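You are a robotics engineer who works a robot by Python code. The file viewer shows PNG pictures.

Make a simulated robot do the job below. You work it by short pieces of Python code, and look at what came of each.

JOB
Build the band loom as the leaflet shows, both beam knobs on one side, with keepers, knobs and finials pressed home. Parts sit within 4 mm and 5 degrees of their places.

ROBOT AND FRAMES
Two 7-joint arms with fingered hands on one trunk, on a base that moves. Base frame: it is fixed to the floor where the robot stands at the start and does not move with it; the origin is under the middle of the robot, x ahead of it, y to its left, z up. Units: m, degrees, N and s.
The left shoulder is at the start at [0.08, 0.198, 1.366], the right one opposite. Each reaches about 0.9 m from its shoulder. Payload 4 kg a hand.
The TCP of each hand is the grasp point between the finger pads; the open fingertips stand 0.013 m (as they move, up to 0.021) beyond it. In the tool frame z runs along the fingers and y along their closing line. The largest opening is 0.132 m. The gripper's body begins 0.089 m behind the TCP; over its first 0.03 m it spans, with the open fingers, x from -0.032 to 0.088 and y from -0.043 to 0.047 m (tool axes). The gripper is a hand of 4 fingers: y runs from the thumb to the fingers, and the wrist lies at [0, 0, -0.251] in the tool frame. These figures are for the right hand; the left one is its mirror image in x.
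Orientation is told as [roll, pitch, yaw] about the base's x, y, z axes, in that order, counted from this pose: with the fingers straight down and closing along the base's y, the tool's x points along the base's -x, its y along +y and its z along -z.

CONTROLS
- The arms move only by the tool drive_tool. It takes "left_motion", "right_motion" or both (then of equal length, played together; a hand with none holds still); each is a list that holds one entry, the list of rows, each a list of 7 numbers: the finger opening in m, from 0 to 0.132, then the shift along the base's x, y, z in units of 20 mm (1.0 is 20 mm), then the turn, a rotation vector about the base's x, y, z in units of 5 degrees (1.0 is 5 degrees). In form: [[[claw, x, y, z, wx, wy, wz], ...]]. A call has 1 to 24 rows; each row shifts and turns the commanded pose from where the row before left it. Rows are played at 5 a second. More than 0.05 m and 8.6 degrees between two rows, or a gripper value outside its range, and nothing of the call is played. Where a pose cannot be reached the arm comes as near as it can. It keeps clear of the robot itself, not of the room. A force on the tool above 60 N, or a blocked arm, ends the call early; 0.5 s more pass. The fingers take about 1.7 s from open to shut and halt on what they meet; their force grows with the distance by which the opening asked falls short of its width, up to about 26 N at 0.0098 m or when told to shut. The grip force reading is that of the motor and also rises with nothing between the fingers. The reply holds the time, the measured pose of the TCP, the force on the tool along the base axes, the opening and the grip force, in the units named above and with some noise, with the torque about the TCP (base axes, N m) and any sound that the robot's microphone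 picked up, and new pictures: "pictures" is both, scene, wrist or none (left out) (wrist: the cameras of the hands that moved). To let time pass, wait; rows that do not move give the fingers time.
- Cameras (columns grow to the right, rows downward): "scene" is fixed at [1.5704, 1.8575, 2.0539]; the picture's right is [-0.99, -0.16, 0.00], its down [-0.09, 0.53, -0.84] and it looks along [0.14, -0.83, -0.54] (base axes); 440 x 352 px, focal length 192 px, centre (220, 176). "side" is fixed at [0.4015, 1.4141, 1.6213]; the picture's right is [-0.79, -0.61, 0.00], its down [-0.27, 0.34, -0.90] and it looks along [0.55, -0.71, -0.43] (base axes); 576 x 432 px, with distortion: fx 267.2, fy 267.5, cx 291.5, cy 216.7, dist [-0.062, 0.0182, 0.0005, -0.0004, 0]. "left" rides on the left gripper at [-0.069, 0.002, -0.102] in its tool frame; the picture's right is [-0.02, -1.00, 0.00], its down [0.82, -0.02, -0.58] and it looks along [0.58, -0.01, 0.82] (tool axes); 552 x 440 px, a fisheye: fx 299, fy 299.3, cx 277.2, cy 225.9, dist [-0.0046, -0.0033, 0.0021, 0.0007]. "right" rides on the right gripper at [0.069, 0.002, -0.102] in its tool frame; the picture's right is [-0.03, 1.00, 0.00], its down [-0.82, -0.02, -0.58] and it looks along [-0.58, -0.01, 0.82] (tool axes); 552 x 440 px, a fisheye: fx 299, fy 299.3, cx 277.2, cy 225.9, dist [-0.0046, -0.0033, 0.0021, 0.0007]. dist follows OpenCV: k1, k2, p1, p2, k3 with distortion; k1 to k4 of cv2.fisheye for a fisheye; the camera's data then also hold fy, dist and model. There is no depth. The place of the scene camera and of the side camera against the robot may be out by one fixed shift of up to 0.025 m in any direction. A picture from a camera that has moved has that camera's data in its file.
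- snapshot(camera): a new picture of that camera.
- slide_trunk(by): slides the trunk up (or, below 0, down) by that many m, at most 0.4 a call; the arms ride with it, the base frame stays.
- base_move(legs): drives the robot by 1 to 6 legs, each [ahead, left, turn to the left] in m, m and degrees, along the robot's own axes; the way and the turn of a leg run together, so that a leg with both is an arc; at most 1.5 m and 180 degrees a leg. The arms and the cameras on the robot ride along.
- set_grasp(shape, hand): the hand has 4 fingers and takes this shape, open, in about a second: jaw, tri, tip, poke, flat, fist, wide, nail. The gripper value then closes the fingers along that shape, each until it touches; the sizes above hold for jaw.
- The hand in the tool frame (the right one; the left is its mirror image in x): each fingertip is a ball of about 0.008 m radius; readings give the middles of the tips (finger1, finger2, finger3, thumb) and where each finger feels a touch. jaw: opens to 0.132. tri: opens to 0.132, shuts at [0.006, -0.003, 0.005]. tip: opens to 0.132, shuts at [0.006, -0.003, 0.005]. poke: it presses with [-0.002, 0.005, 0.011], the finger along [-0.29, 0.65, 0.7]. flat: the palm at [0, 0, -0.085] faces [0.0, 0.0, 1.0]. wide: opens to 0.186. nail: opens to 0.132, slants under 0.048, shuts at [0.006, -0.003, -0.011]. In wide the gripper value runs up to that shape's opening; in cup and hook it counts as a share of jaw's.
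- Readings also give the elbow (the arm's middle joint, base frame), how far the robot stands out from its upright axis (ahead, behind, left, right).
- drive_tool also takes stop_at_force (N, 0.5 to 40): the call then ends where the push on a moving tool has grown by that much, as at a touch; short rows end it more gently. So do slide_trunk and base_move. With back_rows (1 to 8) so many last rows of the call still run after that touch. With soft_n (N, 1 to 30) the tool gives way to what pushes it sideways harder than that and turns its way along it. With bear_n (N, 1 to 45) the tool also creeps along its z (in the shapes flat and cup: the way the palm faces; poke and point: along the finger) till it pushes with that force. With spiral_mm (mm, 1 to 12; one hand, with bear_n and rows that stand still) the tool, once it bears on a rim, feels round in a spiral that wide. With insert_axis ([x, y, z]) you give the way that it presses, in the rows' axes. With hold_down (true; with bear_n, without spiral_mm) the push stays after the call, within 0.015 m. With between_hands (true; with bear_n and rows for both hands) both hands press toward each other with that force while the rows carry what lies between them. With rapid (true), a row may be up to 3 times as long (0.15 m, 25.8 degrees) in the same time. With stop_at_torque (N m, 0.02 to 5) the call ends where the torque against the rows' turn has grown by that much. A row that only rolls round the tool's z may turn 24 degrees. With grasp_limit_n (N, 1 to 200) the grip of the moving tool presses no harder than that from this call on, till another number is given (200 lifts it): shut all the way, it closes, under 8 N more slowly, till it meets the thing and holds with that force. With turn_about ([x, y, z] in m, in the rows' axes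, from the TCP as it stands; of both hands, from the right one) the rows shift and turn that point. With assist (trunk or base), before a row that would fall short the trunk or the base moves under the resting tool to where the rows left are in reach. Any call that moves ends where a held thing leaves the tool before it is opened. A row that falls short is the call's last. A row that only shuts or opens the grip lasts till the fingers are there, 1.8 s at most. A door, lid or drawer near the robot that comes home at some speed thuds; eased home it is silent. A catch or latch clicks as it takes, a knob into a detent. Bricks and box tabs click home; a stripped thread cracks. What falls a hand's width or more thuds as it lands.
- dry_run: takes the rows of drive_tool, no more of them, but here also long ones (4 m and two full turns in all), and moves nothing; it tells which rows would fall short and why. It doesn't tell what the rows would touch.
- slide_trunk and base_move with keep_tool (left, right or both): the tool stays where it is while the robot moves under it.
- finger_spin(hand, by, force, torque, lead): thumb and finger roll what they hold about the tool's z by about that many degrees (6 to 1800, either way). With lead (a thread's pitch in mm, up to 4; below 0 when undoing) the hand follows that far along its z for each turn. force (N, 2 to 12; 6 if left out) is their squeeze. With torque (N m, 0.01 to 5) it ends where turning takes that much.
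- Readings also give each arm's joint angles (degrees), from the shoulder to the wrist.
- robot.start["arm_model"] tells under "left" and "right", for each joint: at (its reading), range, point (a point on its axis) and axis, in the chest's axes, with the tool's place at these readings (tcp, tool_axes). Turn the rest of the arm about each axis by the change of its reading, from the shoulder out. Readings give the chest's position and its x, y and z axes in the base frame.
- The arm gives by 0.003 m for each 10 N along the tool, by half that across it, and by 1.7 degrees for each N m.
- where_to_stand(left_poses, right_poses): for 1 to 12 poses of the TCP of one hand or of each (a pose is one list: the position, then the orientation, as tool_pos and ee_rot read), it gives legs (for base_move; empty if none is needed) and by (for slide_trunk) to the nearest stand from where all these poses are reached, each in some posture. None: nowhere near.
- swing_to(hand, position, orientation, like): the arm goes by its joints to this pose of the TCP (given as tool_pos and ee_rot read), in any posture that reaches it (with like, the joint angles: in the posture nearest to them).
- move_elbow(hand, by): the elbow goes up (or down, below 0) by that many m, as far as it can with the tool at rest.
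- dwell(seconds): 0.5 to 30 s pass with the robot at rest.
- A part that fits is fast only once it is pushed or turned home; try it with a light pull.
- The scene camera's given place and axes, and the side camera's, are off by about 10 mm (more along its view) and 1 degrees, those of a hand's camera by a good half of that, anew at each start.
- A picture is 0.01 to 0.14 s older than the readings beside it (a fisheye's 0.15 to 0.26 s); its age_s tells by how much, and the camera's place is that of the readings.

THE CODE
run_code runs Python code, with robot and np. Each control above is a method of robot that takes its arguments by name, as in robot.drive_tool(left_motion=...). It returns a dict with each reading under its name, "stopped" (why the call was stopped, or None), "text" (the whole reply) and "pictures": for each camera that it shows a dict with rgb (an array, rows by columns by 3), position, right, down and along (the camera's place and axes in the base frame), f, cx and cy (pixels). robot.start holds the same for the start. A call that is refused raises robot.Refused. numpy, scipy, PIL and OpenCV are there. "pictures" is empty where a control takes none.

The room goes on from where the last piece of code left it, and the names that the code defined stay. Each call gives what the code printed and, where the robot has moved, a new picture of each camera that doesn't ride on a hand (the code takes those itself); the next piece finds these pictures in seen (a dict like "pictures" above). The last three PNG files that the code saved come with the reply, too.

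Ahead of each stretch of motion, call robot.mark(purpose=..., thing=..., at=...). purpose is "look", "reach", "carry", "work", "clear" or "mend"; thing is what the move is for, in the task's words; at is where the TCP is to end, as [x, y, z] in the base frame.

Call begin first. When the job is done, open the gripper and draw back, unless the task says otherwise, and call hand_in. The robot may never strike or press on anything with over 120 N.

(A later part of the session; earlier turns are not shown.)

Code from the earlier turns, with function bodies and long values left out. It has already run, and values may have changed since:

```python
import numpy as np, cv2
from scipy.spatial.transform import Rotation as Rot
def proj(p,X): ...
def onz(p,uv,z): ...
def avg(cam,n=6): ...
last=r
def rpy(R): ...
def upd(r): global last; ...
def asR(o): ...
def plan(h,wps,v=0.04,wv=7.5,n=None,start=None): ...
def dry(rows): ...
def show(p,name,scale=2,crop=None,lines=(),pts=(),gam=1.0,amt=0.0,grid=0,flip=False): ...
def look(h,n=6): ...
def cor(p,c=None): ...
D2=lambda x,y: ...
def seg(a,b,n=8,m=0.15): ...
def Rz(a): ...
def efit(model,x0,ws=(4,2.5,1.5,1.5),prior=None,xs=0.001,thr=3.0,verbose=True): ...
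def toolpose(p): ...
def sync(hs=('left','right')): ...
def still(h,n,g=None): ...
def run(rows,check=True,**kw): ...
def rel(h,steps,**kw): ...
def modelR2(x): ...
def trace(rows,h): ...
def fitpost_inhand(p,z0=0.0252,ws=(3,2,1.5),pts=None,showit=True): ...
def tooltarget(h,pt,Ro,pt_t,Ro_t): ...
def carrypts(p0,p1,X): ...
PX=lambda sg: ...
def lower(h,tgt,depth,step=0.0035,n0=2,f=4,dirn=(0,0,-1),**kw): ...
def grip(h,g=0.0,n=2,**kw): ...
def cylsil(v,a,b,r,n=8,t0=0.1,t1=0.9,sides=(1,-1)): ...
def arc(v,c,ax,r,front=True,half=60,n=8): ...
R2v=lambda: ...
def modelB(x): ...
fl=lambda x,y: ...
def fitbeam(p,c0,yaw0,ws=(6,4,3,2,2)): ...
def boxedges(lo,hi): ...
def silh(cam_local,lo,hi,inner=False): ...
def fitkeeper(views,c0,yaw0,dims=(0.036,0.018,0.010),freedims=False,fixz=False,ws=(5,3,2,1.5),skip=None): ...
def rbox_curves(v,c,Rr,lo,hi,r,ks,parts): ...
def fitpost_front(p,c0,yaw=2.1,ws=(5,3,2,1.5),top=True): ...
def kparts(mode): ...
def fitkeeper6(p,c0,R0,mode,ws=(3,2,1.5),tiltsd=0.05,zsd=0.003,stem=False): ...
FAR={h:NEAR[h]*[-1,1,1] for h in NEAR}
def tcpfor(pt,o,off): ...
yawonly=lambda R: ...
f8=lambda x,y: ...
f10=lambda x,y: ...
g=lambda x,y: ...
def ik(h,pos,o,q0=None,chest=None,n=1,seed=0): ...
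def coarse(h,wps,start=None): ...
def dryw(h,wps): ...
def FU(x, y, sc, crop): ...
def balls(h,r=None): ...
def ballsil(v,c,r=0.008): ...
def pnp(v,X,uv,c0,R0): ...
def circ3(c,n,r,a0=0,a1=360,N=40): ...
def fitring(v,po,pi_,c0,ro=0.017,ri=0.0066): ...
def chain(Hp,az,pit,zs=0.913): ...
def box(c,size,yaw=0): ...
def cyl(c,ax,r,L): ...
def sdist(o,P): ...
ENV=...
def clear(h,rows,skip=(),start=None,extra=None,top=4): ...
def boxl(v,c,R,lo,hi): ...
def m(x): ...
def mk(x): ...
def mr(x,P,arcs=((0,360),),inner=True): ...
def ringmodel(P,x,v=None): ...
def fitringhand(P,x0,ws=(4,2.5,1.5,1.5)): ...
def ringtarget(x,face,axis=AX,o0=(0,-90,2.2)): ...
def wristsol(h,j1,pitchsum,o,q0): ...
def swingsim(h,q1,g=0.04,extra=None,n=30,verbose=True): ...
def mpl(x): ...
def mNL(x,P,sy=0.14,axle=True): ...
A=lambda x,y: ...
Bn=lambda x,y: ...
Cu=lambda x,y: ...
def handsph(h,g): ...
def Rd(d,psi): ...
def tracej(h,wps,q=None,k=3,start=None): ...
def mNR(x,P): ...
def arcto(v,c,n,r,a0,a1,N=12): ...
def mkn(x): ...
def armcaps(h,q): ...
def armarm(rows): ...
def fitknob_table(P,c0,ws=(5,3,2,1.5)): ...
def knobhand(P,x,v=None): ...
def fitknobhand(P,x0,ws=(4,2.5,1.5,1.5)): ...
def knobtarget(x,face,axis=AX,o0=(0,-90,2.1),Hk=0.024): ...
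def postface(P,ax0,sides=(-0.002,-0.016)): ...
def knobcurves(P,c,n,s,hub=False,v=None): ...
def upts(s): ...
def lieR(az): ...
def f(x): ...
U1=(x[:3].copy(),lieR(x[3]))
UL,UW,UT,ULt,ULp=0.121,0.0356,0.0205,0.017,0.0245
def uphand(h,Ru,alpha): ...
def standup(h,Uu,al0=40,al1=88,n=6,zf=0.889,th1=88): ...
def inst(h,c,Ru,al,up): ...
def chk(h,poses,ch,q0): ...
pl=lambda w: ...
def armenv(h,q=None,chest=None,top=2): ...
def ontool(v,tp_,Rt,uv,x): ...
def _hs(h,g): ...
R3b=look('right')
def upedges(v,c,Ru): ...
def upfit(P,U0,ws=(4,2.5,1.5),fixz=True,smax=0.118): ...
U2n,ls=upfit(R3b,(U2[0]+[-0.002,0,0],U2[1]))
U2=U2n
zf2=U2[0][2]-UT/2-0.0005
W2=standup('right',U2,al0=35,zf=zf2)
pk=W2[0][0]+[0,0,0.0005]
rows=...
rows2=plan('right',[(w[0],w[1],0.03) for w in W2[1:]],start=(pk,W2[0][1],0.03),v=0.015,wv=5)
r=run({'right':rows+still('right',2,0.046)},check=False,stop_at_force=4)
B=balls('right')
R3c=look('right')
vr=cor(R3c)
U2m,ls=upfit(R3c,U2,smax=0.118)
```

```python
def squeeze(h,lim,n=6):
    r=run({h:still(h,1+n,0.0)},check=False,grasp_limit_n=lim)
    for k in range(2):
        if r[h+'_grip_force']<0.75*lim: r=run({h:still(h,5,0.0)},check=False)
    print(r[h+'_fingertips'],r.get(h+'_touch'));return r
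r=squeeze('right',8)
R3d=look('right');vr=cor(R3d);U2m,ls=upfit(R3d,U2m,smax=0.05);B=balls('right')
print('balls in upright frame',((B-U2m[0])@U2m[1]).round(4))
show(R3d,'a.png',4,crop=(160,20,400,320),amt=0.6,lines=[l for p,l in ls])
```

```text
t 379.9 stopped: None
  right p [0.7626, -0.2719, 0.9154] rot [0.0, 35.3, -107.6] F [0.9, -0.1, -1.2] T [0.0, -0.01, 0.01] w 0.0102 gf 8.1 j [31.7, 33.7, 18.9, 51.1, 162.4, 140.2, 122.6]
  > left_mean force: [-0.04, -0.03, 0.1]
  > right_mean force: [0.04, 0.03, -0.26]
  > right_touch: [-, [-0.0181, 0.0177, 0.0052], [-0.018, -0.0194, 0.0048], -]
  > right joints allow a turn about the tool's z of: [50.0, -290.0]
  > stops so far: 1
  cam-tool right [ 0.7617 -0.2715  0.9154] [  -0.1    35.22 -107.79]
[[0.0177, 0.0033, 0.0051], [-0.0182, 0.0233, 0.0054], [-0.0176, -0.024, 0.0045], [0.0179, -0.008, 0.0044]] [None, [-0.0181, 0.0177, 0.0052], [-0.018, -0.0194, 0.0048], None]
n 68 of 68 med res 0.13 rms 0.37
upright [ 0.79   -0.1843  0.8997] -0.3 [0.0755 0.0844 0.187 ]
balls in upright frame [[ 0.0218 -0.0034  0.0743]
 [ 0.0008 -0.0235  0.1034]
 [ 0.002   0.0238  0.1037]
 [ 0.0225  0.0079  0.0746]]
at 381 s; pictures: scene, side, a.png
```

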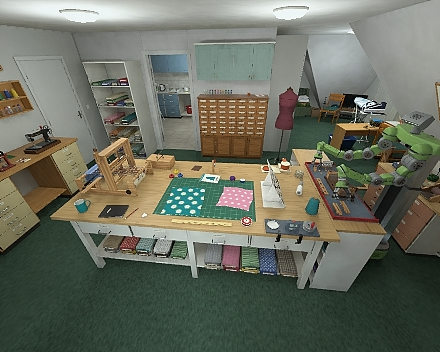

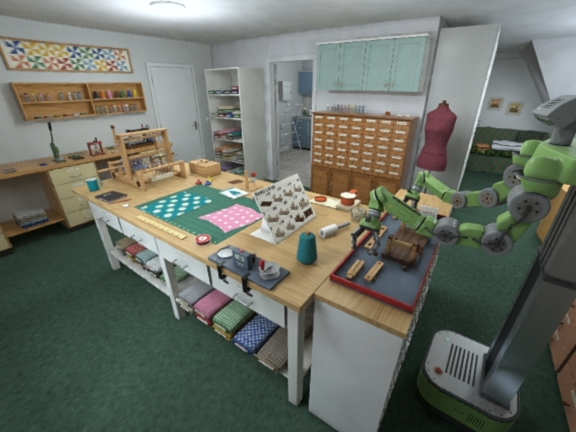

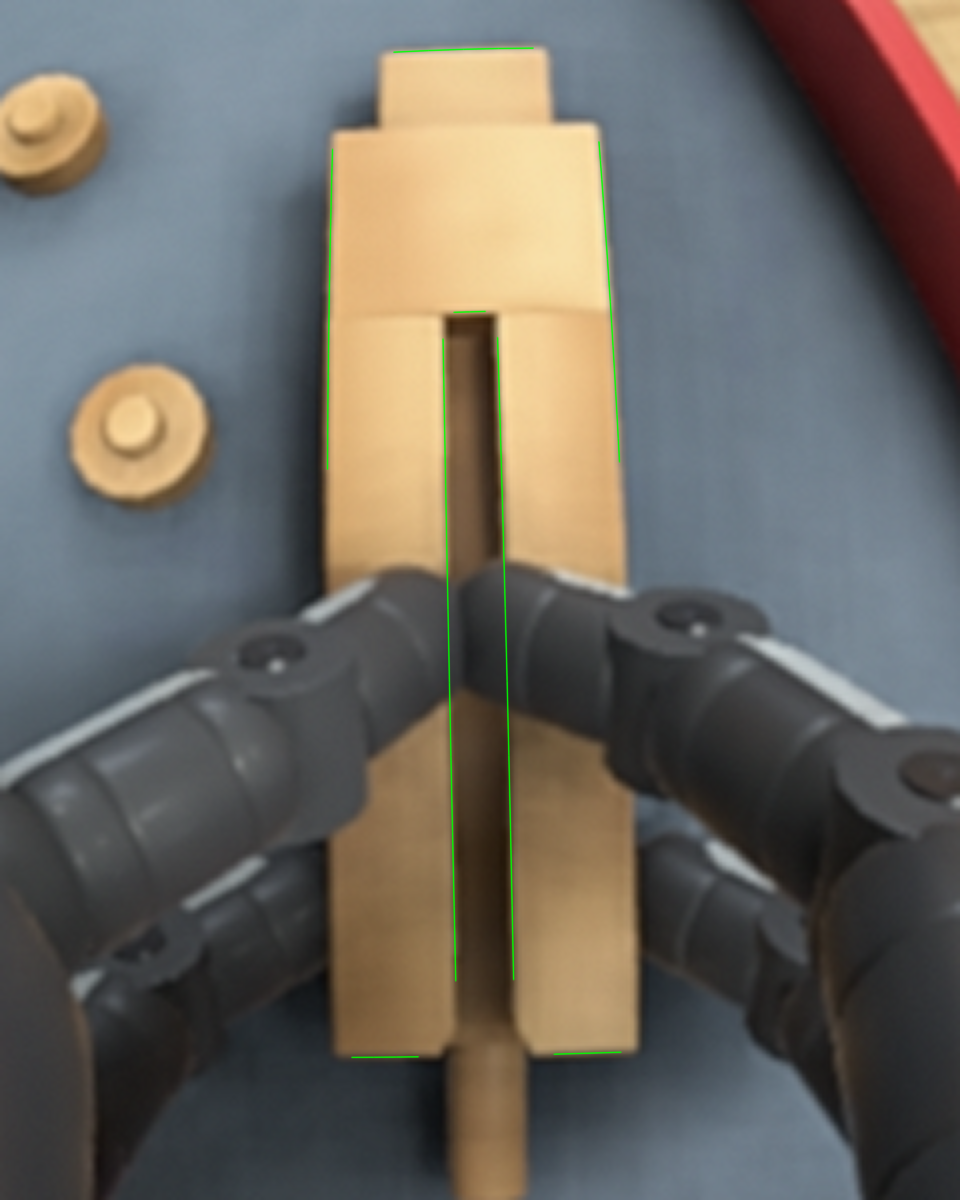

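```python
SP=0.1035
W2=standup('right',U2m,al0=35,al1=79,n=6,zf=0.8892,th1=90)
rows=plan('right',[(w[0],w[1],0) for w in W2[1:]],v=0.014,wv=5);print(len(rows));clear('right',[[0.03]+x[1:] for x in rows],skip=('up2',))
robot.mark(purpose="carry",thing="grooved upright",at=W2[-1][0].tolist())
r=run({'right':rows+still('right',3)})
print(r['right_fingertips'],r.get('right_touch'))
R3e=look('right');vr=cor(R3e)
def up_in_hand(h,al,s=None,xo=0.0012):
    """nominal pose of the upright in the tool frame"""
    Rt=uphand(h,np.eye(3),al);Ru=Rt.T;return FAR[h]-Ru@np.array([xo,0,SP if s is None else s]),Ru
tp_,Rt=toolpose(R3e);c_,Ru_=up_in_hand('right',79)
show(R3e,'a.png',2,amt=0.6,lines=upedges(vr,tp_+Rt@c_,Rt@Ru_))
```

```text
16
   clear floor 8.4 mm row 0 [-0.018, 0.023, 0.005]
   clear heddle 10.7 mm row 0 [-0.018, -0.051, -0.041]
   clear holder 21.8 mm row 0 [-0.018, -0.047, -0.032]
   clear rimright 38.7 mm row 0 [-0.018, 0.051, -0.041]
t 385.5 stopped: None
  right p [0.8056, -0.1434, 1.0111] rot [0.0, -11.1, -107.9] F [-0.4, -0.8, -1.4] T [0.01, -0.02, 0.01] w 0.0097 gf 7.7 j [-2.1, 38.0, 39.3, 33.7, 105.2, 151.8, 132.4]
  > left_mean force: [-0.05, 0.1, -0.02]
  > right_mean force: [-0.07, 0.08, -0.96]
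  > right_touch: [-, [-0.0181, 0.0164, 0.0049], [-0.0184, -0.0198, 0.0044], -]
  > right joints allow a turn about the tool's z of: [50.0, -320.0]
  > stops so far: 1
  cam-tool right [ 0.8032 -0.1443  1.0096] [  -0.07  -11.21 -108.02]
[[0.0177, 0.0033, 0.0051], [-0.0175, 0.0207, 0.0048], [-0.0179, -0.0223, 0.0047], [0.0179, -0.008, 0.0044]] [None, [-0.0181, 0.0164, 0.0049], [-0.0184, -0.0198, 0.0044], None]
at 386 s; pictures: scene, side, a.png
```

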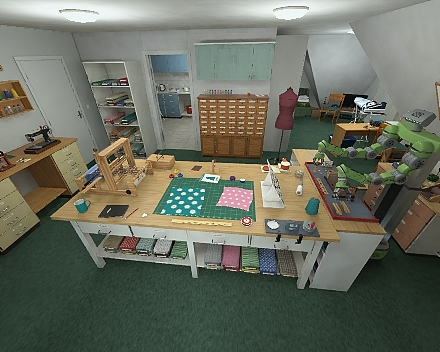

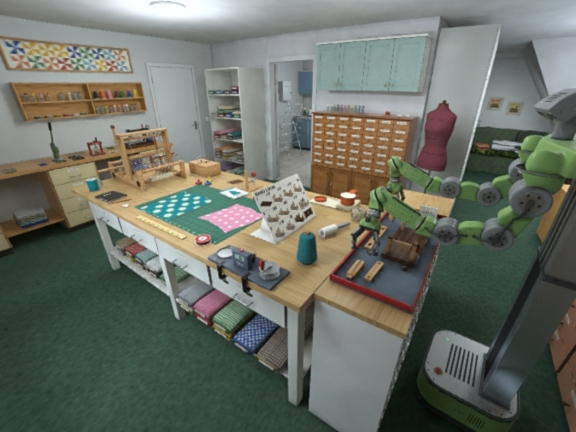

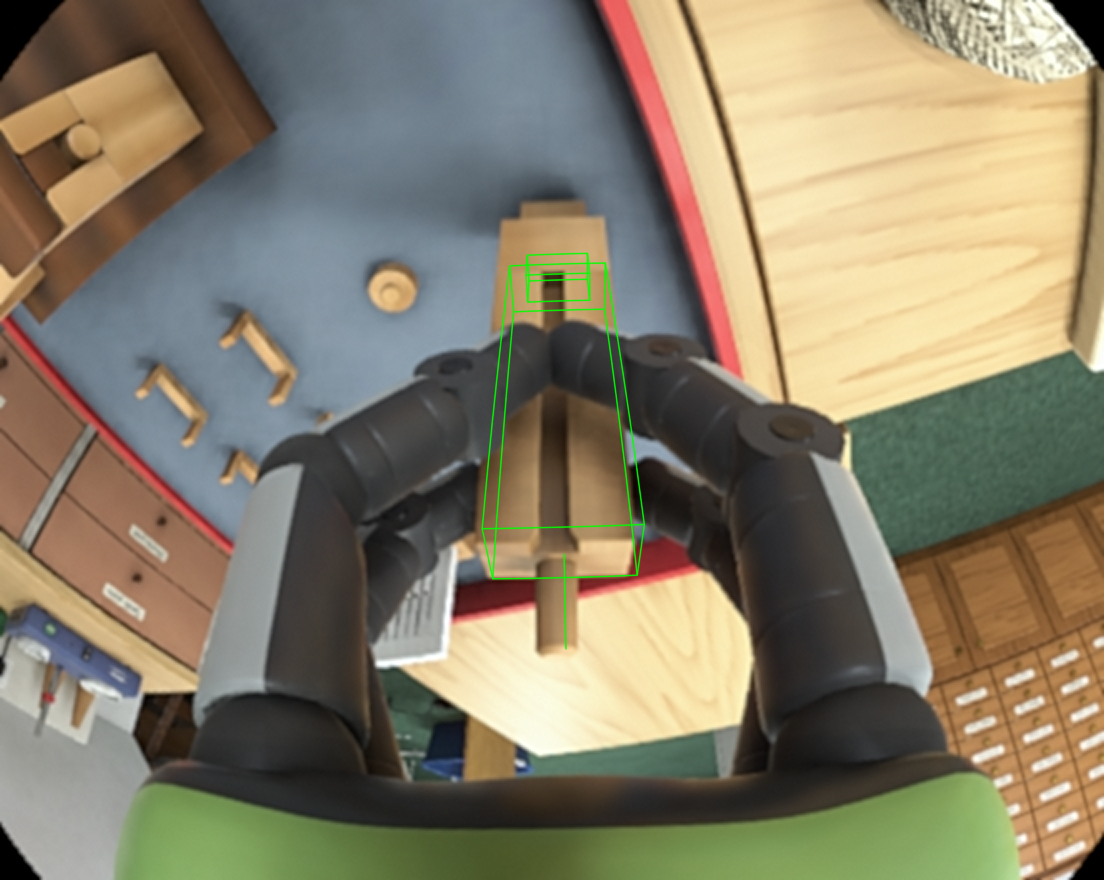

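```python
def upcurves(P,c,Ru,vv=None,smax=0.045):
    vv=vv or cor(P);f=lambda l:l@Ru.T+c
    ls=[seg([UT/2,a*UW/2,0.003],[UT/2,a*UW/2,smax],8,0) for a in(-1,1)]+[seg([UT/2,a*0.0034,0.033],[UT/2,a*0.0034,0.043],3,0) for a in(-1,1)]+[seg([UT/2,a*0.0034,0.088],[UT/2,a*0.0034,0.114],6,0) for a in(-1,1)]+[seg([UT/2,a*UW/2,0.105],[UT/2,a*UW/2,0.119],4,0) for a in(-1,1)]+[seg([UT/2,a*0.016,UL],[UT/2,a*0.008,UL],4,0) for a in(-1,1)]+[seg([.006,-.01,-ULt],[.006,.01,-ULt],6,0),seg([UT/2,-.002,0.0293],[UT/2,.002,0.0293],3,0)]+[seg([UT/2,a*0.0168,0],[UT/2,a*0.0135,0],3,0) for a in(-1,1)]+[seg([.006,a*.012,-ULt+.002],[.006,a*.012,-0.009],3,0) for a in(-1,1)]
    return [(P,proj(vv,f(l))) for l in ls]
def fitup_hand(P,c0,R0,ws=(4,2.5,1.5,1.5)):
    """c0,R0 in the tool frame"""
    vv=cor(P);tp_,Rt=toolpose(P);pv=np.array([0,0,SP]);q0=c0+R0@pv
    def g(x): Ru=Rot.from_rotvec(x[3:6]).as_matrix()@R0;return x[:3]-Ru@pv,Ru
    def m(x): c,Ru=g(x);return upcurves(P,tp_+Rt@c,Rt@Ru,vv)
    x=efit(m,np.r_[q0,0,0,0],ws=ws,prior=lambda x:np.r_[(x[:3]-q0)/0.003,x[3:6]/0.05]*0.5);c,Ru=g(x);Rb=Rt@Ru
    print('pinch pt in tool',x[:3],'alpha',np.degrees(np.arctan2(-Ru[2,2],-Ru[2,0])).round(1),'base rpy',Rot.from_matrix(Rb).as_euler('ZYX',degrees=True)[::-1].round(2),'tenon end',tp_+Rt@(c+Ru@[0,0,-ULt]),'sd',(efit.sd[:3]*1000).round(2),np.degrees(efit.sd[3:]).round(2));return (c,Ru),m(x)
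tp_,Rt=toolpose(R3e)
Xu=[[UT/2,UW/2,0],[UT/2,-UW/2,0],[.006,.012,-ULt],[.006,-.012,-ULt],[UT/2,UW/2,UL],[UT/2,-UW/2,UL],[UT/2,0,0.0293],[0,0,UL+ULp]]
c_,Ru_=up_in_hand('right',66);cb,Rb=pnp(vr,Xu,np.array([D2(*a) for a in[(501,218),(606,215),(521,202),(585,201),(477,540),(638,536),(553,271),(557,648)]]),tp_+Rt@c_,Rt@Ru_)
UR,ls=fitup_hand(R3e,(cb-tp_)@Rt,Rt.T@Rb)
show(R3e,'a.png',4,crop=(180,70,380,345),amt=0.6,lines=[l for p,l in ls])
```

```text
c [ 0.8021 -0.1442  0.9037] rms 0.97
[[ 0.31  -0.948 -0.069]
 [ 0.927  0.318 -0.198]
 [ 0.209 -0.003  0.978]]
n 77 of 71 med res 0.1 rms 0.28
pinch pt in tool [-0.0189 -0.0018  0.0052] alpha 67.4 base rpy [ -0.45 -11.33  72.28] tenon end [ 0.8035 -0.14    0.8901] sd [0.4  0.1  0.52] [0.2  0.21 0.46]
at 386 s; pictures: a.png
```

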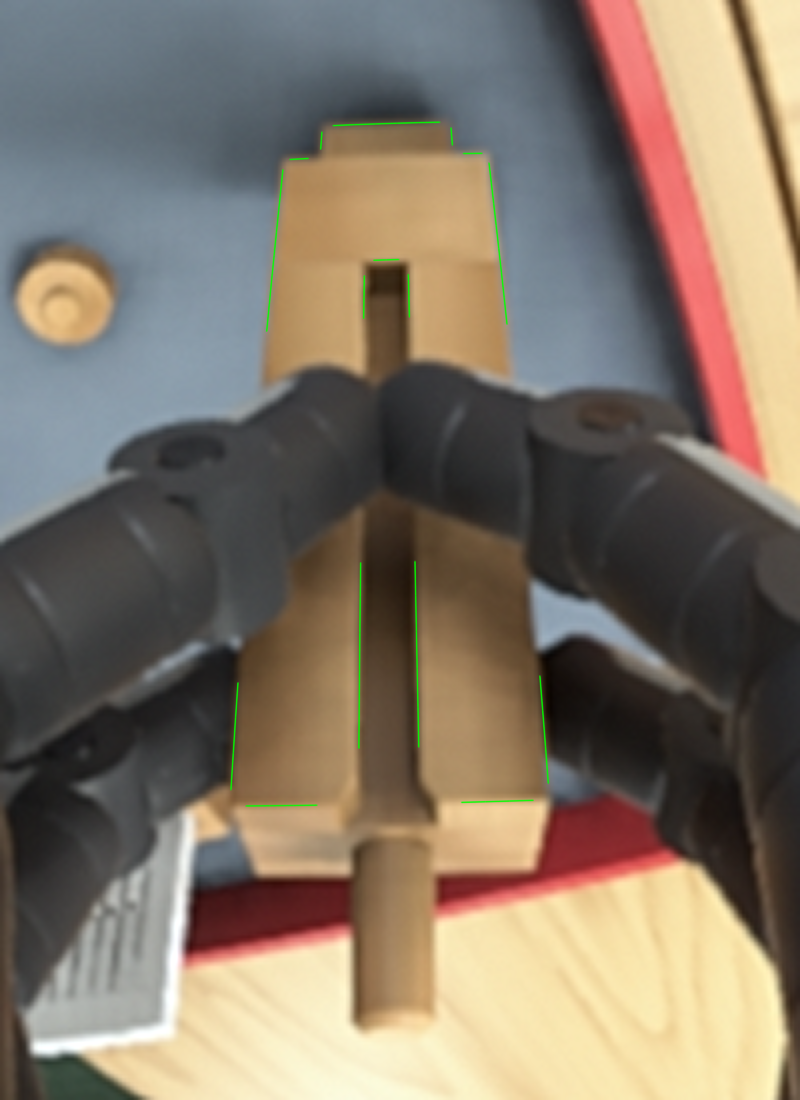

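```python
Lx=look('left');Rx=look('right');Sd=avg('side')
show(Lx,'a.png',2,gam=0.8);show(Rx,'b.png',2,gam=0.8);show(Sd,'c.png',2)
```

```text
at 390 s; pictures: a.png, b.png, c.png
```

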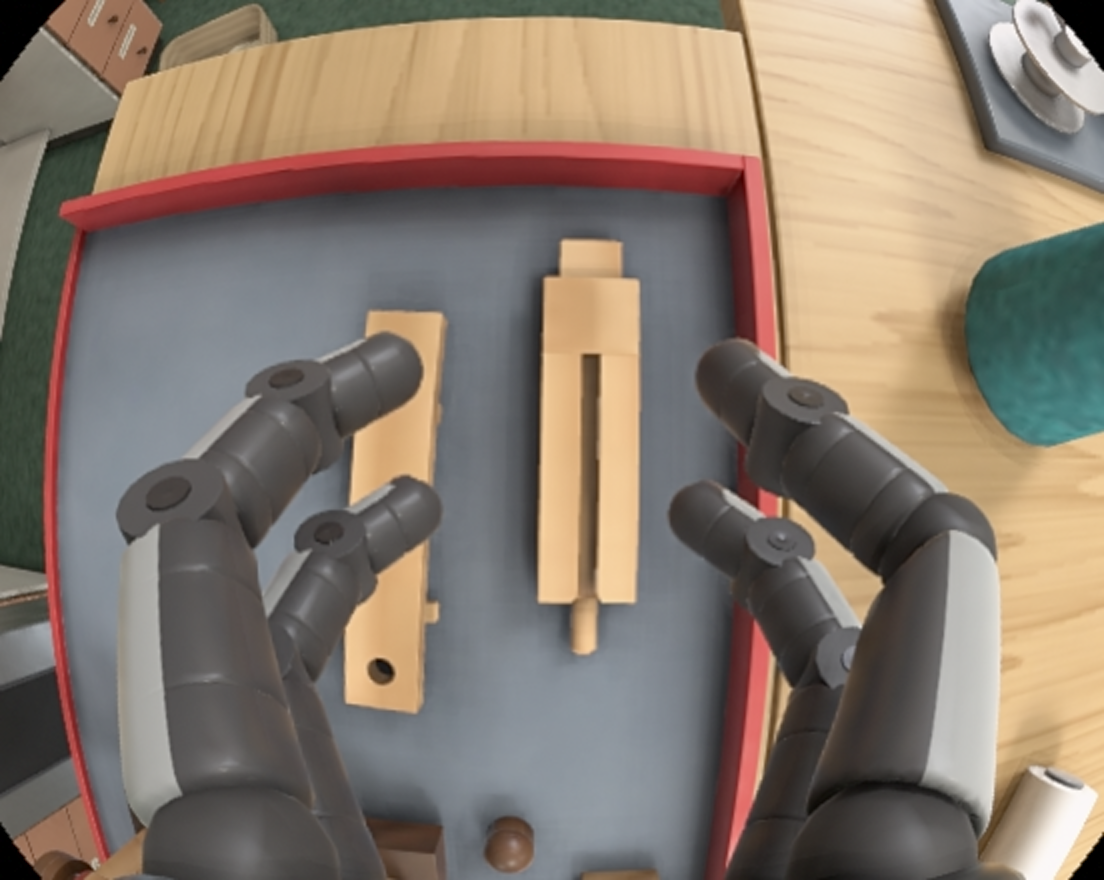

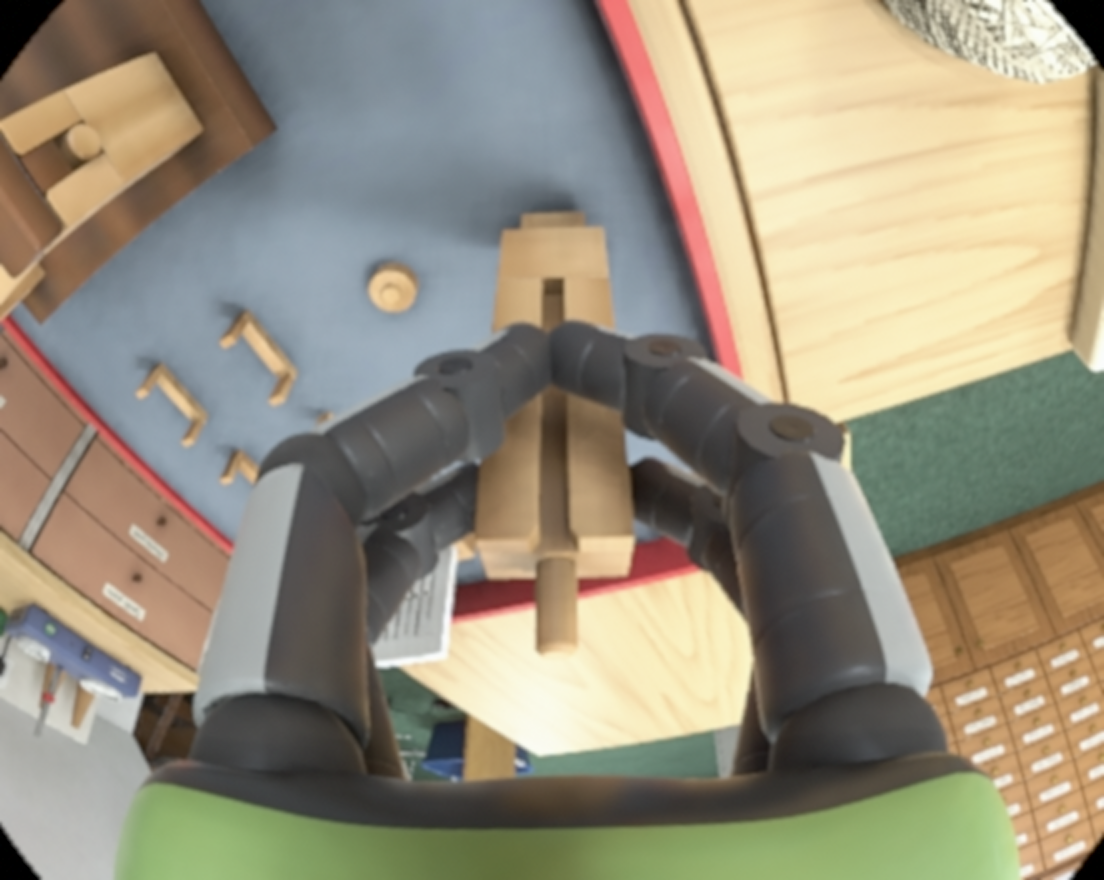

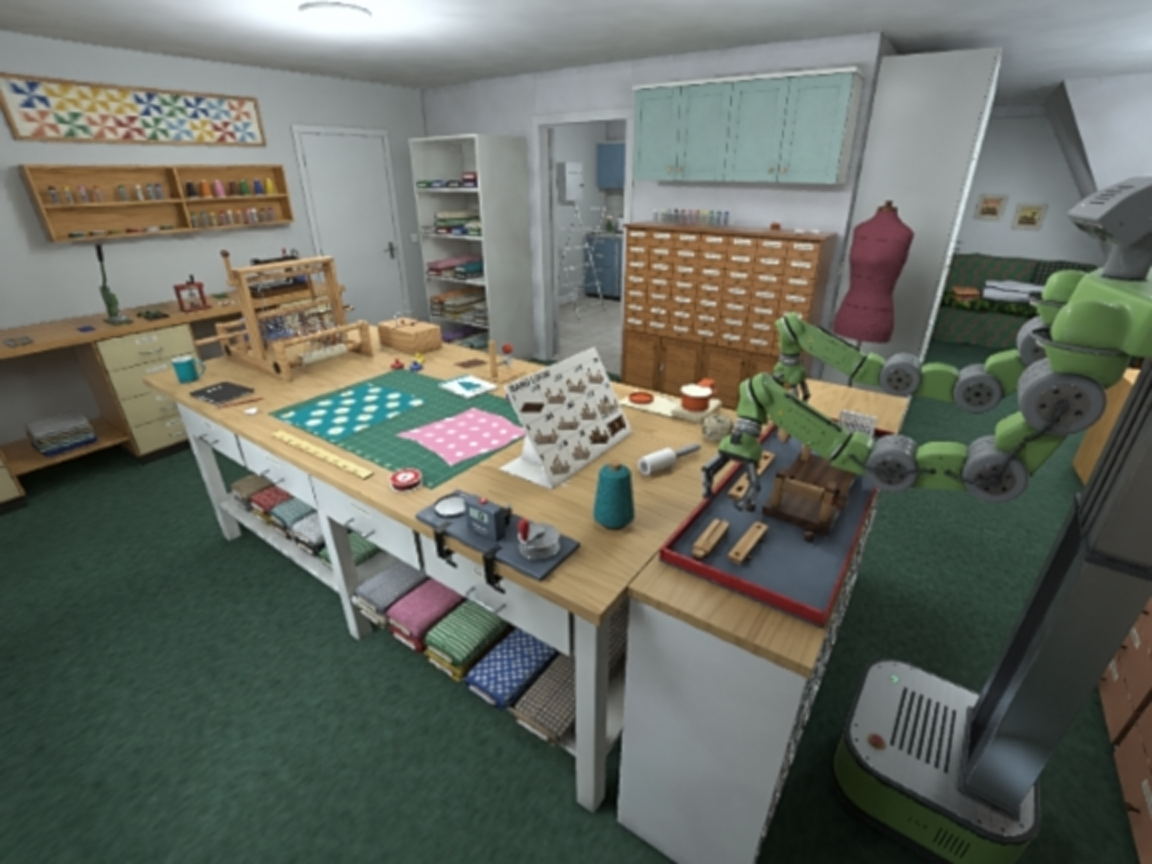

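```python
U1b,ls=upfit(Lx,U1);show(Lx,'a.png',3,crop=(160,90,400,360),lines=[l for _,l in ls],gam=0.8)
print(U1,U1b)
W=standup('left',U1b,al0=38,al1=82,zf=0.889,th1=90)
ch=np.array(last['chest position']);Rc=np.array(last['chest axes']).T
for dz in (0.08,0.11):
    c2=(ch+[0,0,dz],Rc);print(dz)
    q=np.array(last['left_joint angles'])
    for w,o in zip(W,chk('left',W,c2,q)):
        print(w[0].round(3),rpy(w[1]).round(1),o);armenv('left',np.array(o[1],float),c2)
```

```text
n 69 of 68 med res 0.17 rms 0.29
upright [0.7612 0.5239 0.9023] -0.08 [0.1466 0.1329 0.3932]
(array([0.7612, 0.5205, 0.9001]), array([[ 0.    , -0.9992,  0.039 ],
       [ 0.    , -0.039 , -0.9992],
       [ 1.    ,  0.    ,  0.    ]])) (array([0.7612, 0.5239, 0.9023]), array([[ 0.    , -0.9993,  0.0375],
       [ 0.    , -0.0375, -0.9993],
       [ 1.    ,  0.    ,  0.    ]]))
0.08
[0.765 0.432 0.915] [  0.  -38.   92.2] (0.0, [0, 26, 21, 41, 107, 109, -32])
left arm [(43, 'FL'), (72, 'beamL')]
[0.764 0.44  0.94 ] [  0.  -30.3  92.2] (0.0, [4, 23, 28, 45, 112, 115, -42])
left arm [(86, 'FL'), (108, 'NL')]
[0.764 0.455 0.967] [  0.  -22.7  92.2] (0.0, [9, 23, 33, 46, 116, 120, -52])
left arm [(137, 'NL'), (138, 'FL')]
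[0.763 0.477 0.988] [ -0.  -15.   92.2] (0.0, [15, 25, 35, 44, 121, 125, -60])
left arm [(162, 'NL'), (170, 'knL')]
[0.762 0.504 1.004] [-0.  -7.3 92.2] (0.0, [21, 30, 34, 40, 127, 128, -66])
left arm [(185, 'NL'), (195, 'knL')]
[0.761 0.535 1.012] [ 0.   0.3 92.2] (0.0, [27, 38, 29, 35, 135, 128, -70])
left arm [(216, 'NL'), (222, 'rimleft')]
[0.76  0.567 1.012] [-0.   8.  92.2] (0.0, [32, 52, 17, 27, 144, 123, -72])
left arm [(223, 'rimleft'), (230, 'rimfar')]
0.11
[0.765 0.432 0.915] [  0.  -38.   92.2] (0.0, [0, 30, 16, 37, 110, 103, -26])
left arm [(49, 'FL'), (78, 'beamL')]
[0.764 0.44  0.94 ] [  0.  -30.3  92.2] (0.0, [4, 25, 23, 42, 115, 109, -37])
left arm [(79, 'FL'), (108, 'beamL')]
[0.764 0.455 0.967] [  0.  -22.7  92.2] (0.0, [9, 24, 29, 44, 120, 114, -47])
left arm [(135, 'FL'), (152, 'NL')]
[0.763 0.477 0.988] [ -0.  -15.   92.2] (0.0, [15, 25, 32, 43, 125, 119, -55])
left arm [(178, 'NL'), (181, 'FL')]
[0.762 0.504 1.004] [-0.  -7.3 92.2] (0.0, [21, 30, 31, 39, 131, 121, -62])
left arm [(204, 'NL'), (214, 'knL')]
[0.761 0.535 1.012] [ 0.   0.3 92.2] (0.0, [27, 39, 26, 33, 139, 121, -66])
left arm [(226, 'rimleft'), (230, 'up1')]
[0.76  0.567 1.012] [-0.   8.  92.2] (0.0, [32, 54, 12, 24, 148, 116, -69])
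left arm [(217, 'rimleft'), (225, 'rimfar')]
at 390 s; pictures: a.png
```

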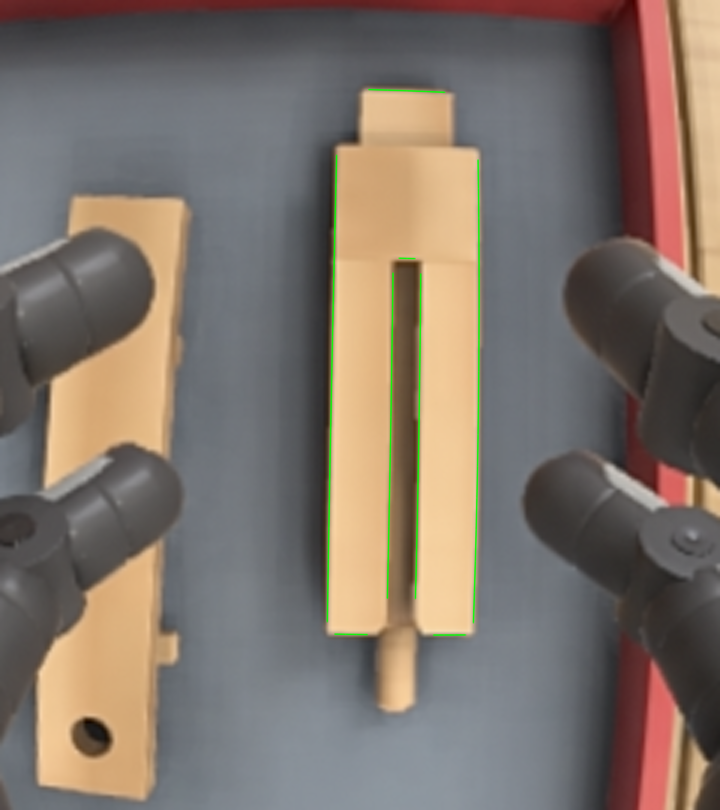

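```python
robot.mark(purpose='carry',thing='grooved upright',at=[0.803,-0.144,1.10])
r=robot.slide_trunk(by=0.09,keep_tool='left');upd(r);sync();print(r['text'])
Lx=look('left');Rx=look('right')
U1b,ls=upfit(Lx,U1b)
URb,ls2=fitup_hand(Rx,*UR)
show(Rx,'b.png',3,crop=(180,80,380,350),lines=[l for _,l in ls2],gam=0.8)
```

```text
time_s: 394.3
left_tool_pos: [0.7514, 0.4474, 1.0022]
left_ee_rot: [0.1, -37.9, 92.1]
left_force: [1.0, 0.0, -0.9]
left_ft_torque: [0.03, -0.02, 0.0]
left_gripper_width: 0.0546
left_grip_force: 0.0
left_shape: jaw
left_fingertips: [[-0.0181, 0.0349, 0.0044], [0.0178, 0.0341, 0.0047], [0.0179, -0.035, 0.0044], [-0.0195, -0.0358, 0.0051]]
left_joint angles: [1.9, 15.7, 41.3, 46.5, 97.1, 125.5, -52.5]
left_elbow: [0.4481, 0.2846, 1.1664]
right_tool_pos: [0.8059, -0.1437, 1.0962]
right_ee_rot: [0.0, -11.1, -107.9]
right_force: [-0.4, -0.3, -0.4]
right_ft_torque: [0.0, 0.01, 0.0]
right_gripper_width: 0.0097
right_grip_force: 8.1
right_shape: jaw
right_fingertips: [[0.0177, 0.0033, 0.0051], [-0.0175, 0.0207, 0.0048], [-0.0179, -0.0223, 0.0047], [0.0179, -0.008, 0.0044]]
right_touch: [-, [-0.0179, 0.0171, 0.0044], [-0.0179, -0.0203, 0.005], -]
right_joint angles: [-2.1, 38.4, 43.3, 29.5, 104.6, 152.5, 131.8]
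right_elbow: [0.5211, -0.1071, 1.2703]
right hand out of reach, approached as far as the arm can: row 1
trunk travel left (down, up): [-0.798, 0.042]
robot x, y, heading: [0.1646, 0.0752, 0.3]
stands out: [0.717, 0.275, 0.401, 0.275]
chest position: [0.1665, 0.0768, 1.3883]
chest axes: [[1.0, 0.0034, -0.0035], [-0.0034, 1.0, -0.0001], [0.0035, 0.0001, 1.0]]
stops so far: 1
n 69 of 68 med res 0.17 rms 0.25
upright [0.7612 0.5238 0.9023] -0.0 [0.1462 0.1312 0.3658]
n 76 of 71 med res 0.12 rms 0.25
pinch pt in tool [-0.0191 -0.0018  0.0053] alpha 70.1 base rpy [-0.51 -8.72 72.58] tenon end [ 0.803  -0.1433  0.9754] sd [0.43 0.1  0.56] [0.19 0.22 0.45]
at 396 s; pictures: scene, side, b.png
```

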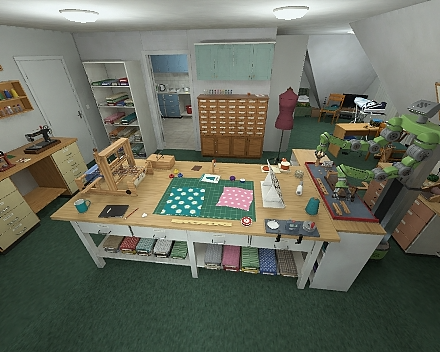

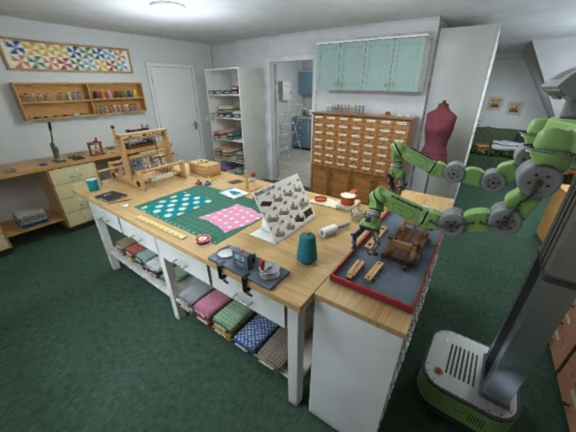

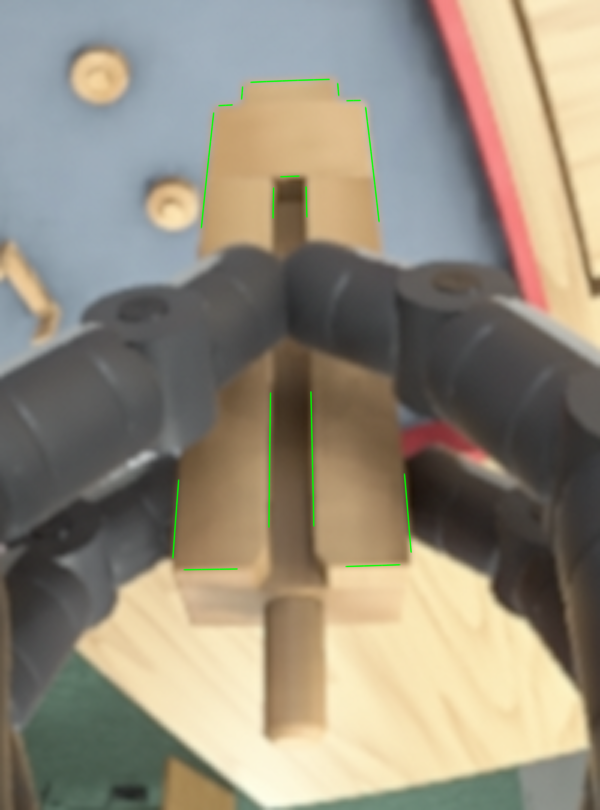

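```python
UR=URb;U1=(np.array([0.7612,0.5235,0.9005]),U1b[1])
W=standup('left',U1,al0=38,al1=74,zf=0.890,th1=80)
print(W[0][0],rpy(W[0][1]))
rows=plan('left',[(W[0][0]+[0,0,0.03],W[0][1],0.048),(W[0][0]+[0,0,0.006],W[0][1],0.046)],v=0.025)
clear('left',rows,top=5);print(len(rows),dry({'left':rows}))
print(chk('left',W,None,np.array(last['left_joint angles'])))
```

```text
[0.7647 0.4314 0.9163] [  0.     -38.      92.1509]
   clear up1 4.4 mm row 4 [0.018, -0.031, 0.005]
   clear rimfar 9.7 mm row 4 [0.018, -0.049, -0.022]
   clear floor 10.7 mm row 4 [0.018, -0.031, 0.005]
   clear bar 10.7 mm row 4 [0.018, 0.045, -0.013]
   clear FL 54.0 mm row 4 [0.0, 0.0, -0.15]
5 every row is in reach
[(0.0, [0, 25, 25, 40, 106, 110, -34]), (0.0, [3, 24, 27, 42, 113, 111, -38]), (0.0, [8, 22, 36, 43, 116, 120, -51]), (0.0, [13, 23, 39, 42, 121, 124, -58]), (0.0, [19, 28, 39, 38, 126, 128, -64]), (0.0, [24, 34, 36, 34, 132, 129, -69]), (0.0, [30, 44, 27, 28, 140, 128, -72])]
at 398 s; pictures: scene, side
```

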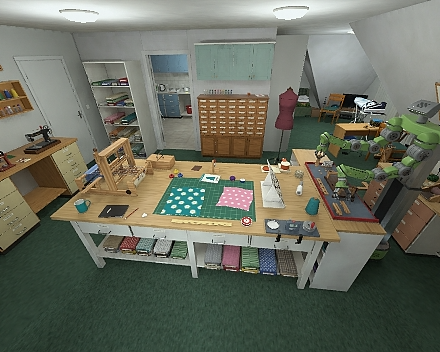

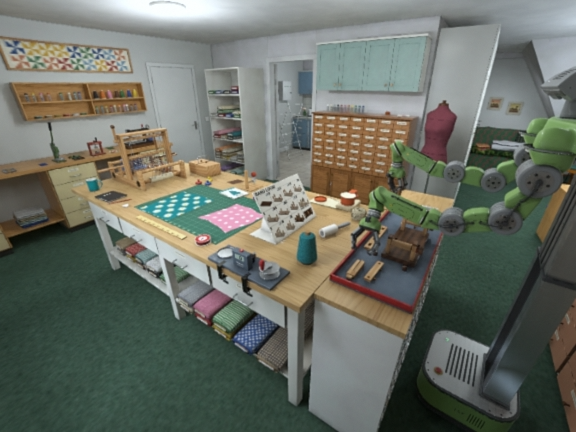

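```python
robot.mark(purpose='reach',thing='grooved upright',at=W[0][0].tolist())
rows=plan('left',[(W[0][0]+[0,0,0.04],W[0][1],0.048),(W[0][0]+[0,0,0.022],W[0][1],0.048)],v=0.025)
r=run({'left':rows+still('left',2,0.048)})
Lx=look('left');U1c,ls=upfit(Lx,U1,smax=0.08);show(Lx,'a.png',3,crop=(140,40,420,400),lines=[l for _,l in ls],gam=0.8)
b=balls('left');print(b,(b-U1c[0])@U1c[1])
```

```text
t 400.3 stopped: None
  left p [0.7659, 0.4288, 0.9379] rot [0.1, -37.9, 92.1] F [1.1, 0.2, -0.1] T [0.01, 0.01, 0.01] w 0.0469 gf 0.0 j [-0.3, 22.8, 28.3, 42.1, 103.8, 115.1, -38.3]
  > left_mean force: [0.02, 0.01, -0.07]
  > right_mean force: [0.01, -0.04, -0.78]
  > right_touch: [-, [-0.0179, 0.0167, 0.0045], [-0.0178, -0.0197, 0.0055], -]
  > left joints allow a turn about the tool's z of: [150.0, -210.0]
  > stops so far: 1
  cam-tool left [0.7662 0.4292 0.9388] [  0.11 -37.99  92.17]
n 69 of 68 med res 0.11 rms 0.22
upright [0.7625 0.5221 0.9003] 0.02 [0.0894 0.0938 0.2084]
[[0.7347 0.445  0.9463]
 [0.7349 0.4178 0.9243]
 [0.7986 0.4195 0.9232]
 [0.7963 0.4493 0.9462]] [[ 0.046   0.0307  0.076 ]
 [ 0.024   0.0315  0.1032]
 [ 0.0229 -0.0322  0.1039]
 [ 0.0459 -0.0311  0.0741]]
at 401 s; pictures: scene, side, a.png
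```

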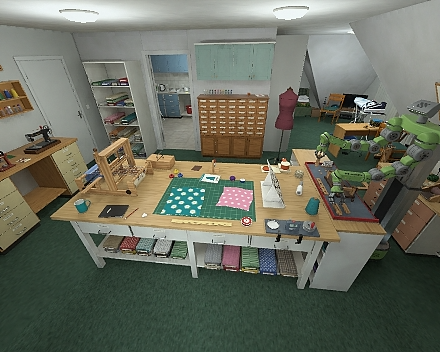

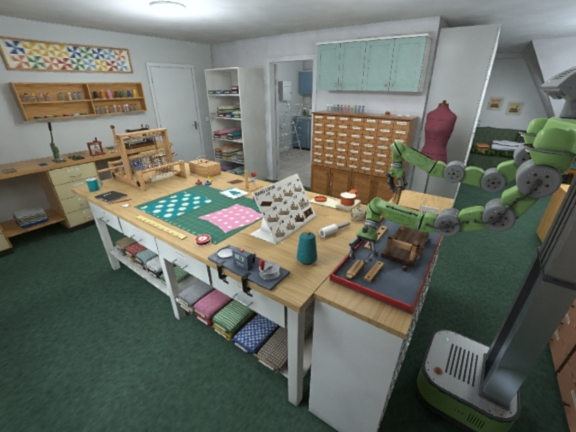

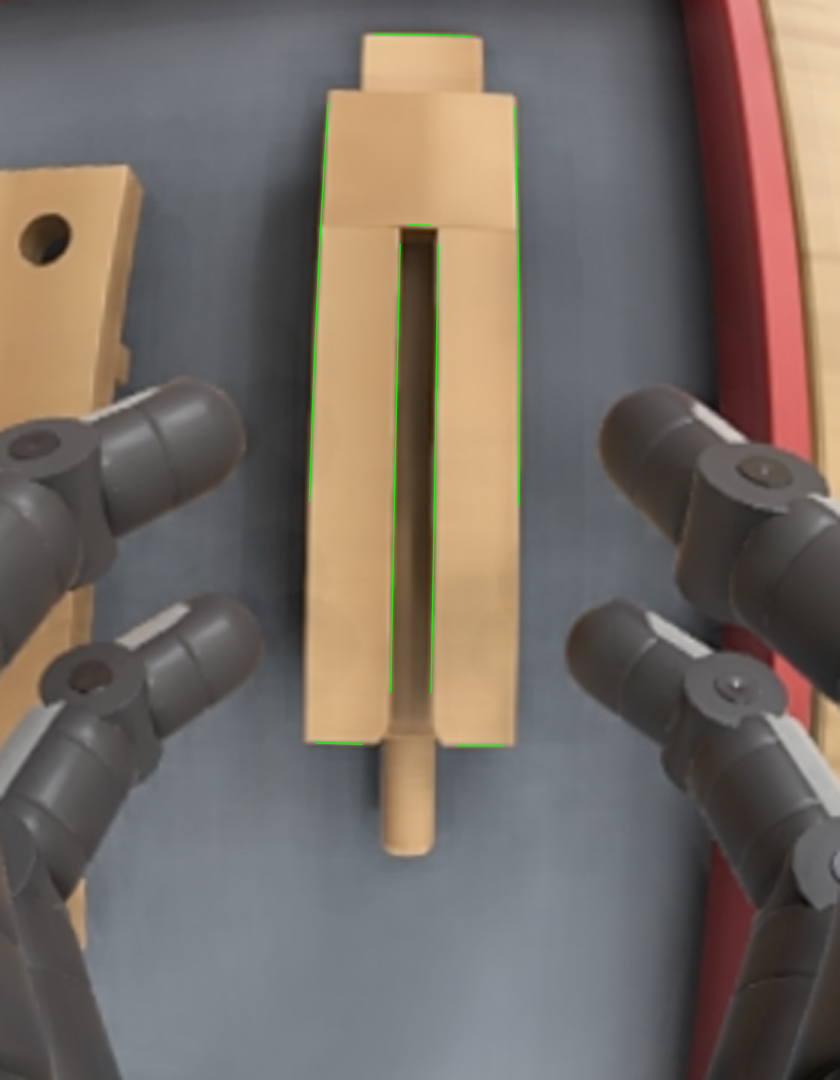

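```python
U1=U1c
r=rel('left',[(0,0,-0.0075)]*3+[(0,0,0)],stop_at_force=4)
b=balls('left');print((b-U1[0])@U1[1])
r=squeeze('left',8)
```

```text
t 404.6 stopped: None
  left p [0.765, 0.4287, 0.9135] rot [0.2, -37.9, 92.1] F [-0.3, 0.2, 0.4] T [0.03, -0.02, -0.02] w 0.0469 gf 0.0 j [-0.4, 24.6, 24.3, 40.7, 105.9, 111.1, -33.9]
  > right_touch: [-, [-0.0184, 0.0154, 0.005], [-0.0186, -0.0201, 0.0046], -]
  > left joints allow a turn about the tool's z of: [150.0, -210.0]
  > stops so far: 1
  cam-tool left [0.7644 0.4295 0.9162] [  0.16 -38.02  92.13]
[[ 0.0234  0.0325  0.0757]
 [ 0.0014  0.0333  0.1029]
 [ 0.0003 -0.0304  0.1036]
 [ 0.0233 -0.0293  0.0738]]
t 411.3 stopped: None
  left p [0.7653, 0.4288, 0.9132] rot [0.1, -37.9, 92.1] F [-0.2, 0.3, 0.3] T [0.05, 0.0, -0.02] w 0.0087 gf 8.1 j [-0.4, 24.7, 24.2, 40.6, 106.0, 110.9, -33.8]
  > left_mean force: [-0.15, -0.09, -0.17]
  > left_touch: [-, [0.018, 0.0182, 0.0049], [0.018, -0.019, 0.0043], -]
  > right_mean force: [0.08, -0.08, -0.73]
  > right_touch: [-, [-0.0187, 0.0158, 0.0058], [-0.018, -0.0203, 0.0046], -]
  > left joints allow a turn about the tool's z of: [150.0, -210.0]
  > stops so far: 1
  cam-tool left [0.7648 0.4295 0.9159] [  0.13 -38.01  92.15]
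[[-0.0182, 0.0074, 0.005], [0.0179, 0.0228, 0.0049], [0.0181, -0.0235, 0.0052], [-0.0188, -0.0037, 0.0038]] [None, [0.018, 0.0182, 0.0049], [0.018, -0.019, 0.0043], None]
at 412 s; pictures: scene, side
```

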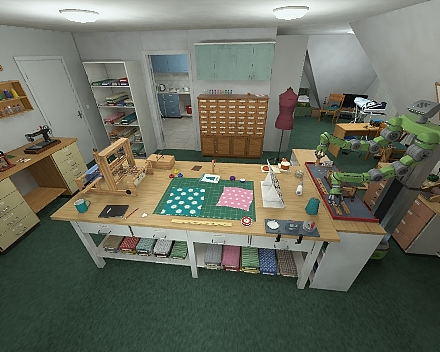

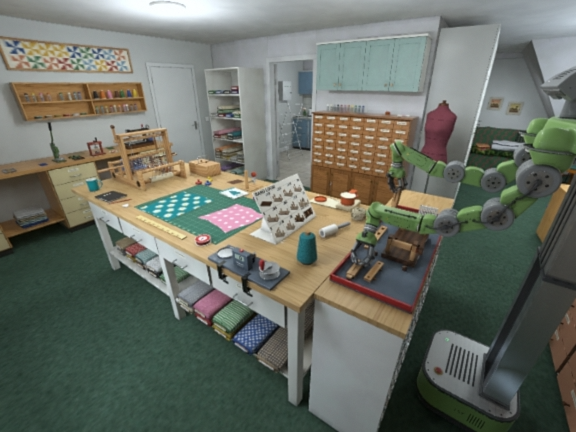

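```python
W=standup('left',U1,al0=38,al1=76,zf=0.889,th1=80)
wp=[(w[0],w[1],0.0) for w in W[1:]]
wp.append((W[-1][0]+[-0.02,-0.01,0.05],asR([0,4,88]),0.0))
rows=plan('left',wp,v=0.016,wv=5)
print(len(rows),[ (w[0].round(3),rpy(w[1]).round(0)) for w in wp]);print(dry({'left':rows}))
print(chk('left',[w[:2] for w in wp],None,np.array(last['left_joint angles'])))
clear('left',rows,skip=('up1',))
```

```text
18 [(array([0.766, 0.432, 0.914]), array([ -0., -31.,  92.])), (array([0.765, 0.449, 0.961]), array([  0., -24.,  92.])), (array([0.765, 0.467, 0.982]), array([  0., -17.,  92.])), (array([0.764, 0.49 , 0.998]), array([  0., -10.,  92.])), (array([0.763, 0.516, 1.008]), array([ 0., -3., 92.])), (array([0.762, 0.544, 1.012]), array([ 0.,  4., 92.])), (array([0.742, 0.534, 1.062]), array([-0.,  4., 88.]))]
every row is in reach
[(0.0, [3, 25, 26, 42, 113, 111, -38]), (0.0, [8, 22, 35, 44, 115, 120, -51]), (0.0, [13, 24, 37, 43, 120, 124, -58]), (0.0, [18, 28, 38, 40, 125, 128, -64]), (0.0, [24, 34, 35, 36, 131, 129, -69]), (0.0, [29, 43, 28, 30, 138, 128, -72]), (0.0, [29, 35, 46, 26, 130, 140, -84])]
   clear floor 3.2 mm row 0 [0.018, -0.008, 0.005]
   clear rimfar 18.0 mm row 0 [0.018, -0.042, -0.041]
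   clear bar 22.0 mm row 0 [0.018, 0.035, -0.032]
   clear FL 53.0 mm row 0 [0.0, 0.0, -0.175]
at 414 s; pictures: scene, side
```

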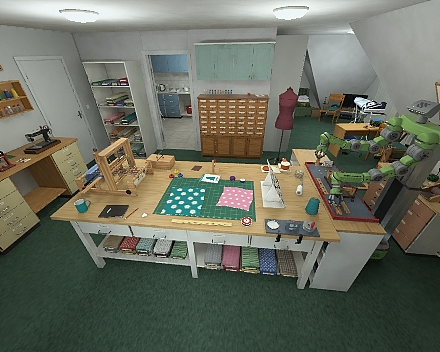

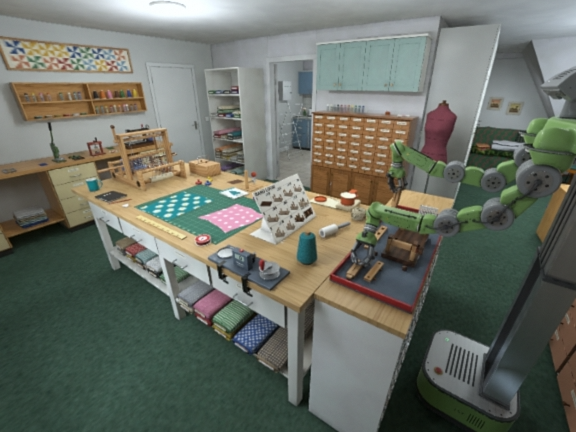

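```python
wp=wp[1:];rows=plan('left',wp,v=0.014,wv=5)
robot.mark(purpose='carry',thing='grooved upright',at=wp[-1][0].tolist())
r=run({'left':rows+still('left',3,0.0)})
ENV.pop('up1',None);ENV.pop('up2',None)
Lx=look('left');show(Lx,'a.png',2,gam=0.8)
```

```text
t 419.1 stopped: None
  left p [0.7409, 0.5323, 1.0598] rot [0.0, 4.2, 88.1] F [0.4, 0.2, -1.1] T [0.0, 0.01, 0.01] w 0.0087 gf 8.2 j [28.9, 33.5, 45.8, 28.9, 128.1, 142.4, -85.5]
  > left_mean force: [-0.17, -0.14, -0.59]
  > left_touch: [-, [0.017, 0.018, 0.0046], [0.0183, -0.0176, 0.0045], -]
  > right_mean force: [0.03, 0.18, -0.54]
  > right_touch: [-, [-0.0178, 0.0164, 0.0057], [-0.0185, -0.0196, 0.0051], -]
  > left joints allow a turn about the tool's z of: [90.0, -270.0]
  > stops so far: 1
  cam-tool left [0.7408 0.5337 1.0611] [ 0.02  4.14 88.05]
at 420 s; pictures: scene, side, a.png
```

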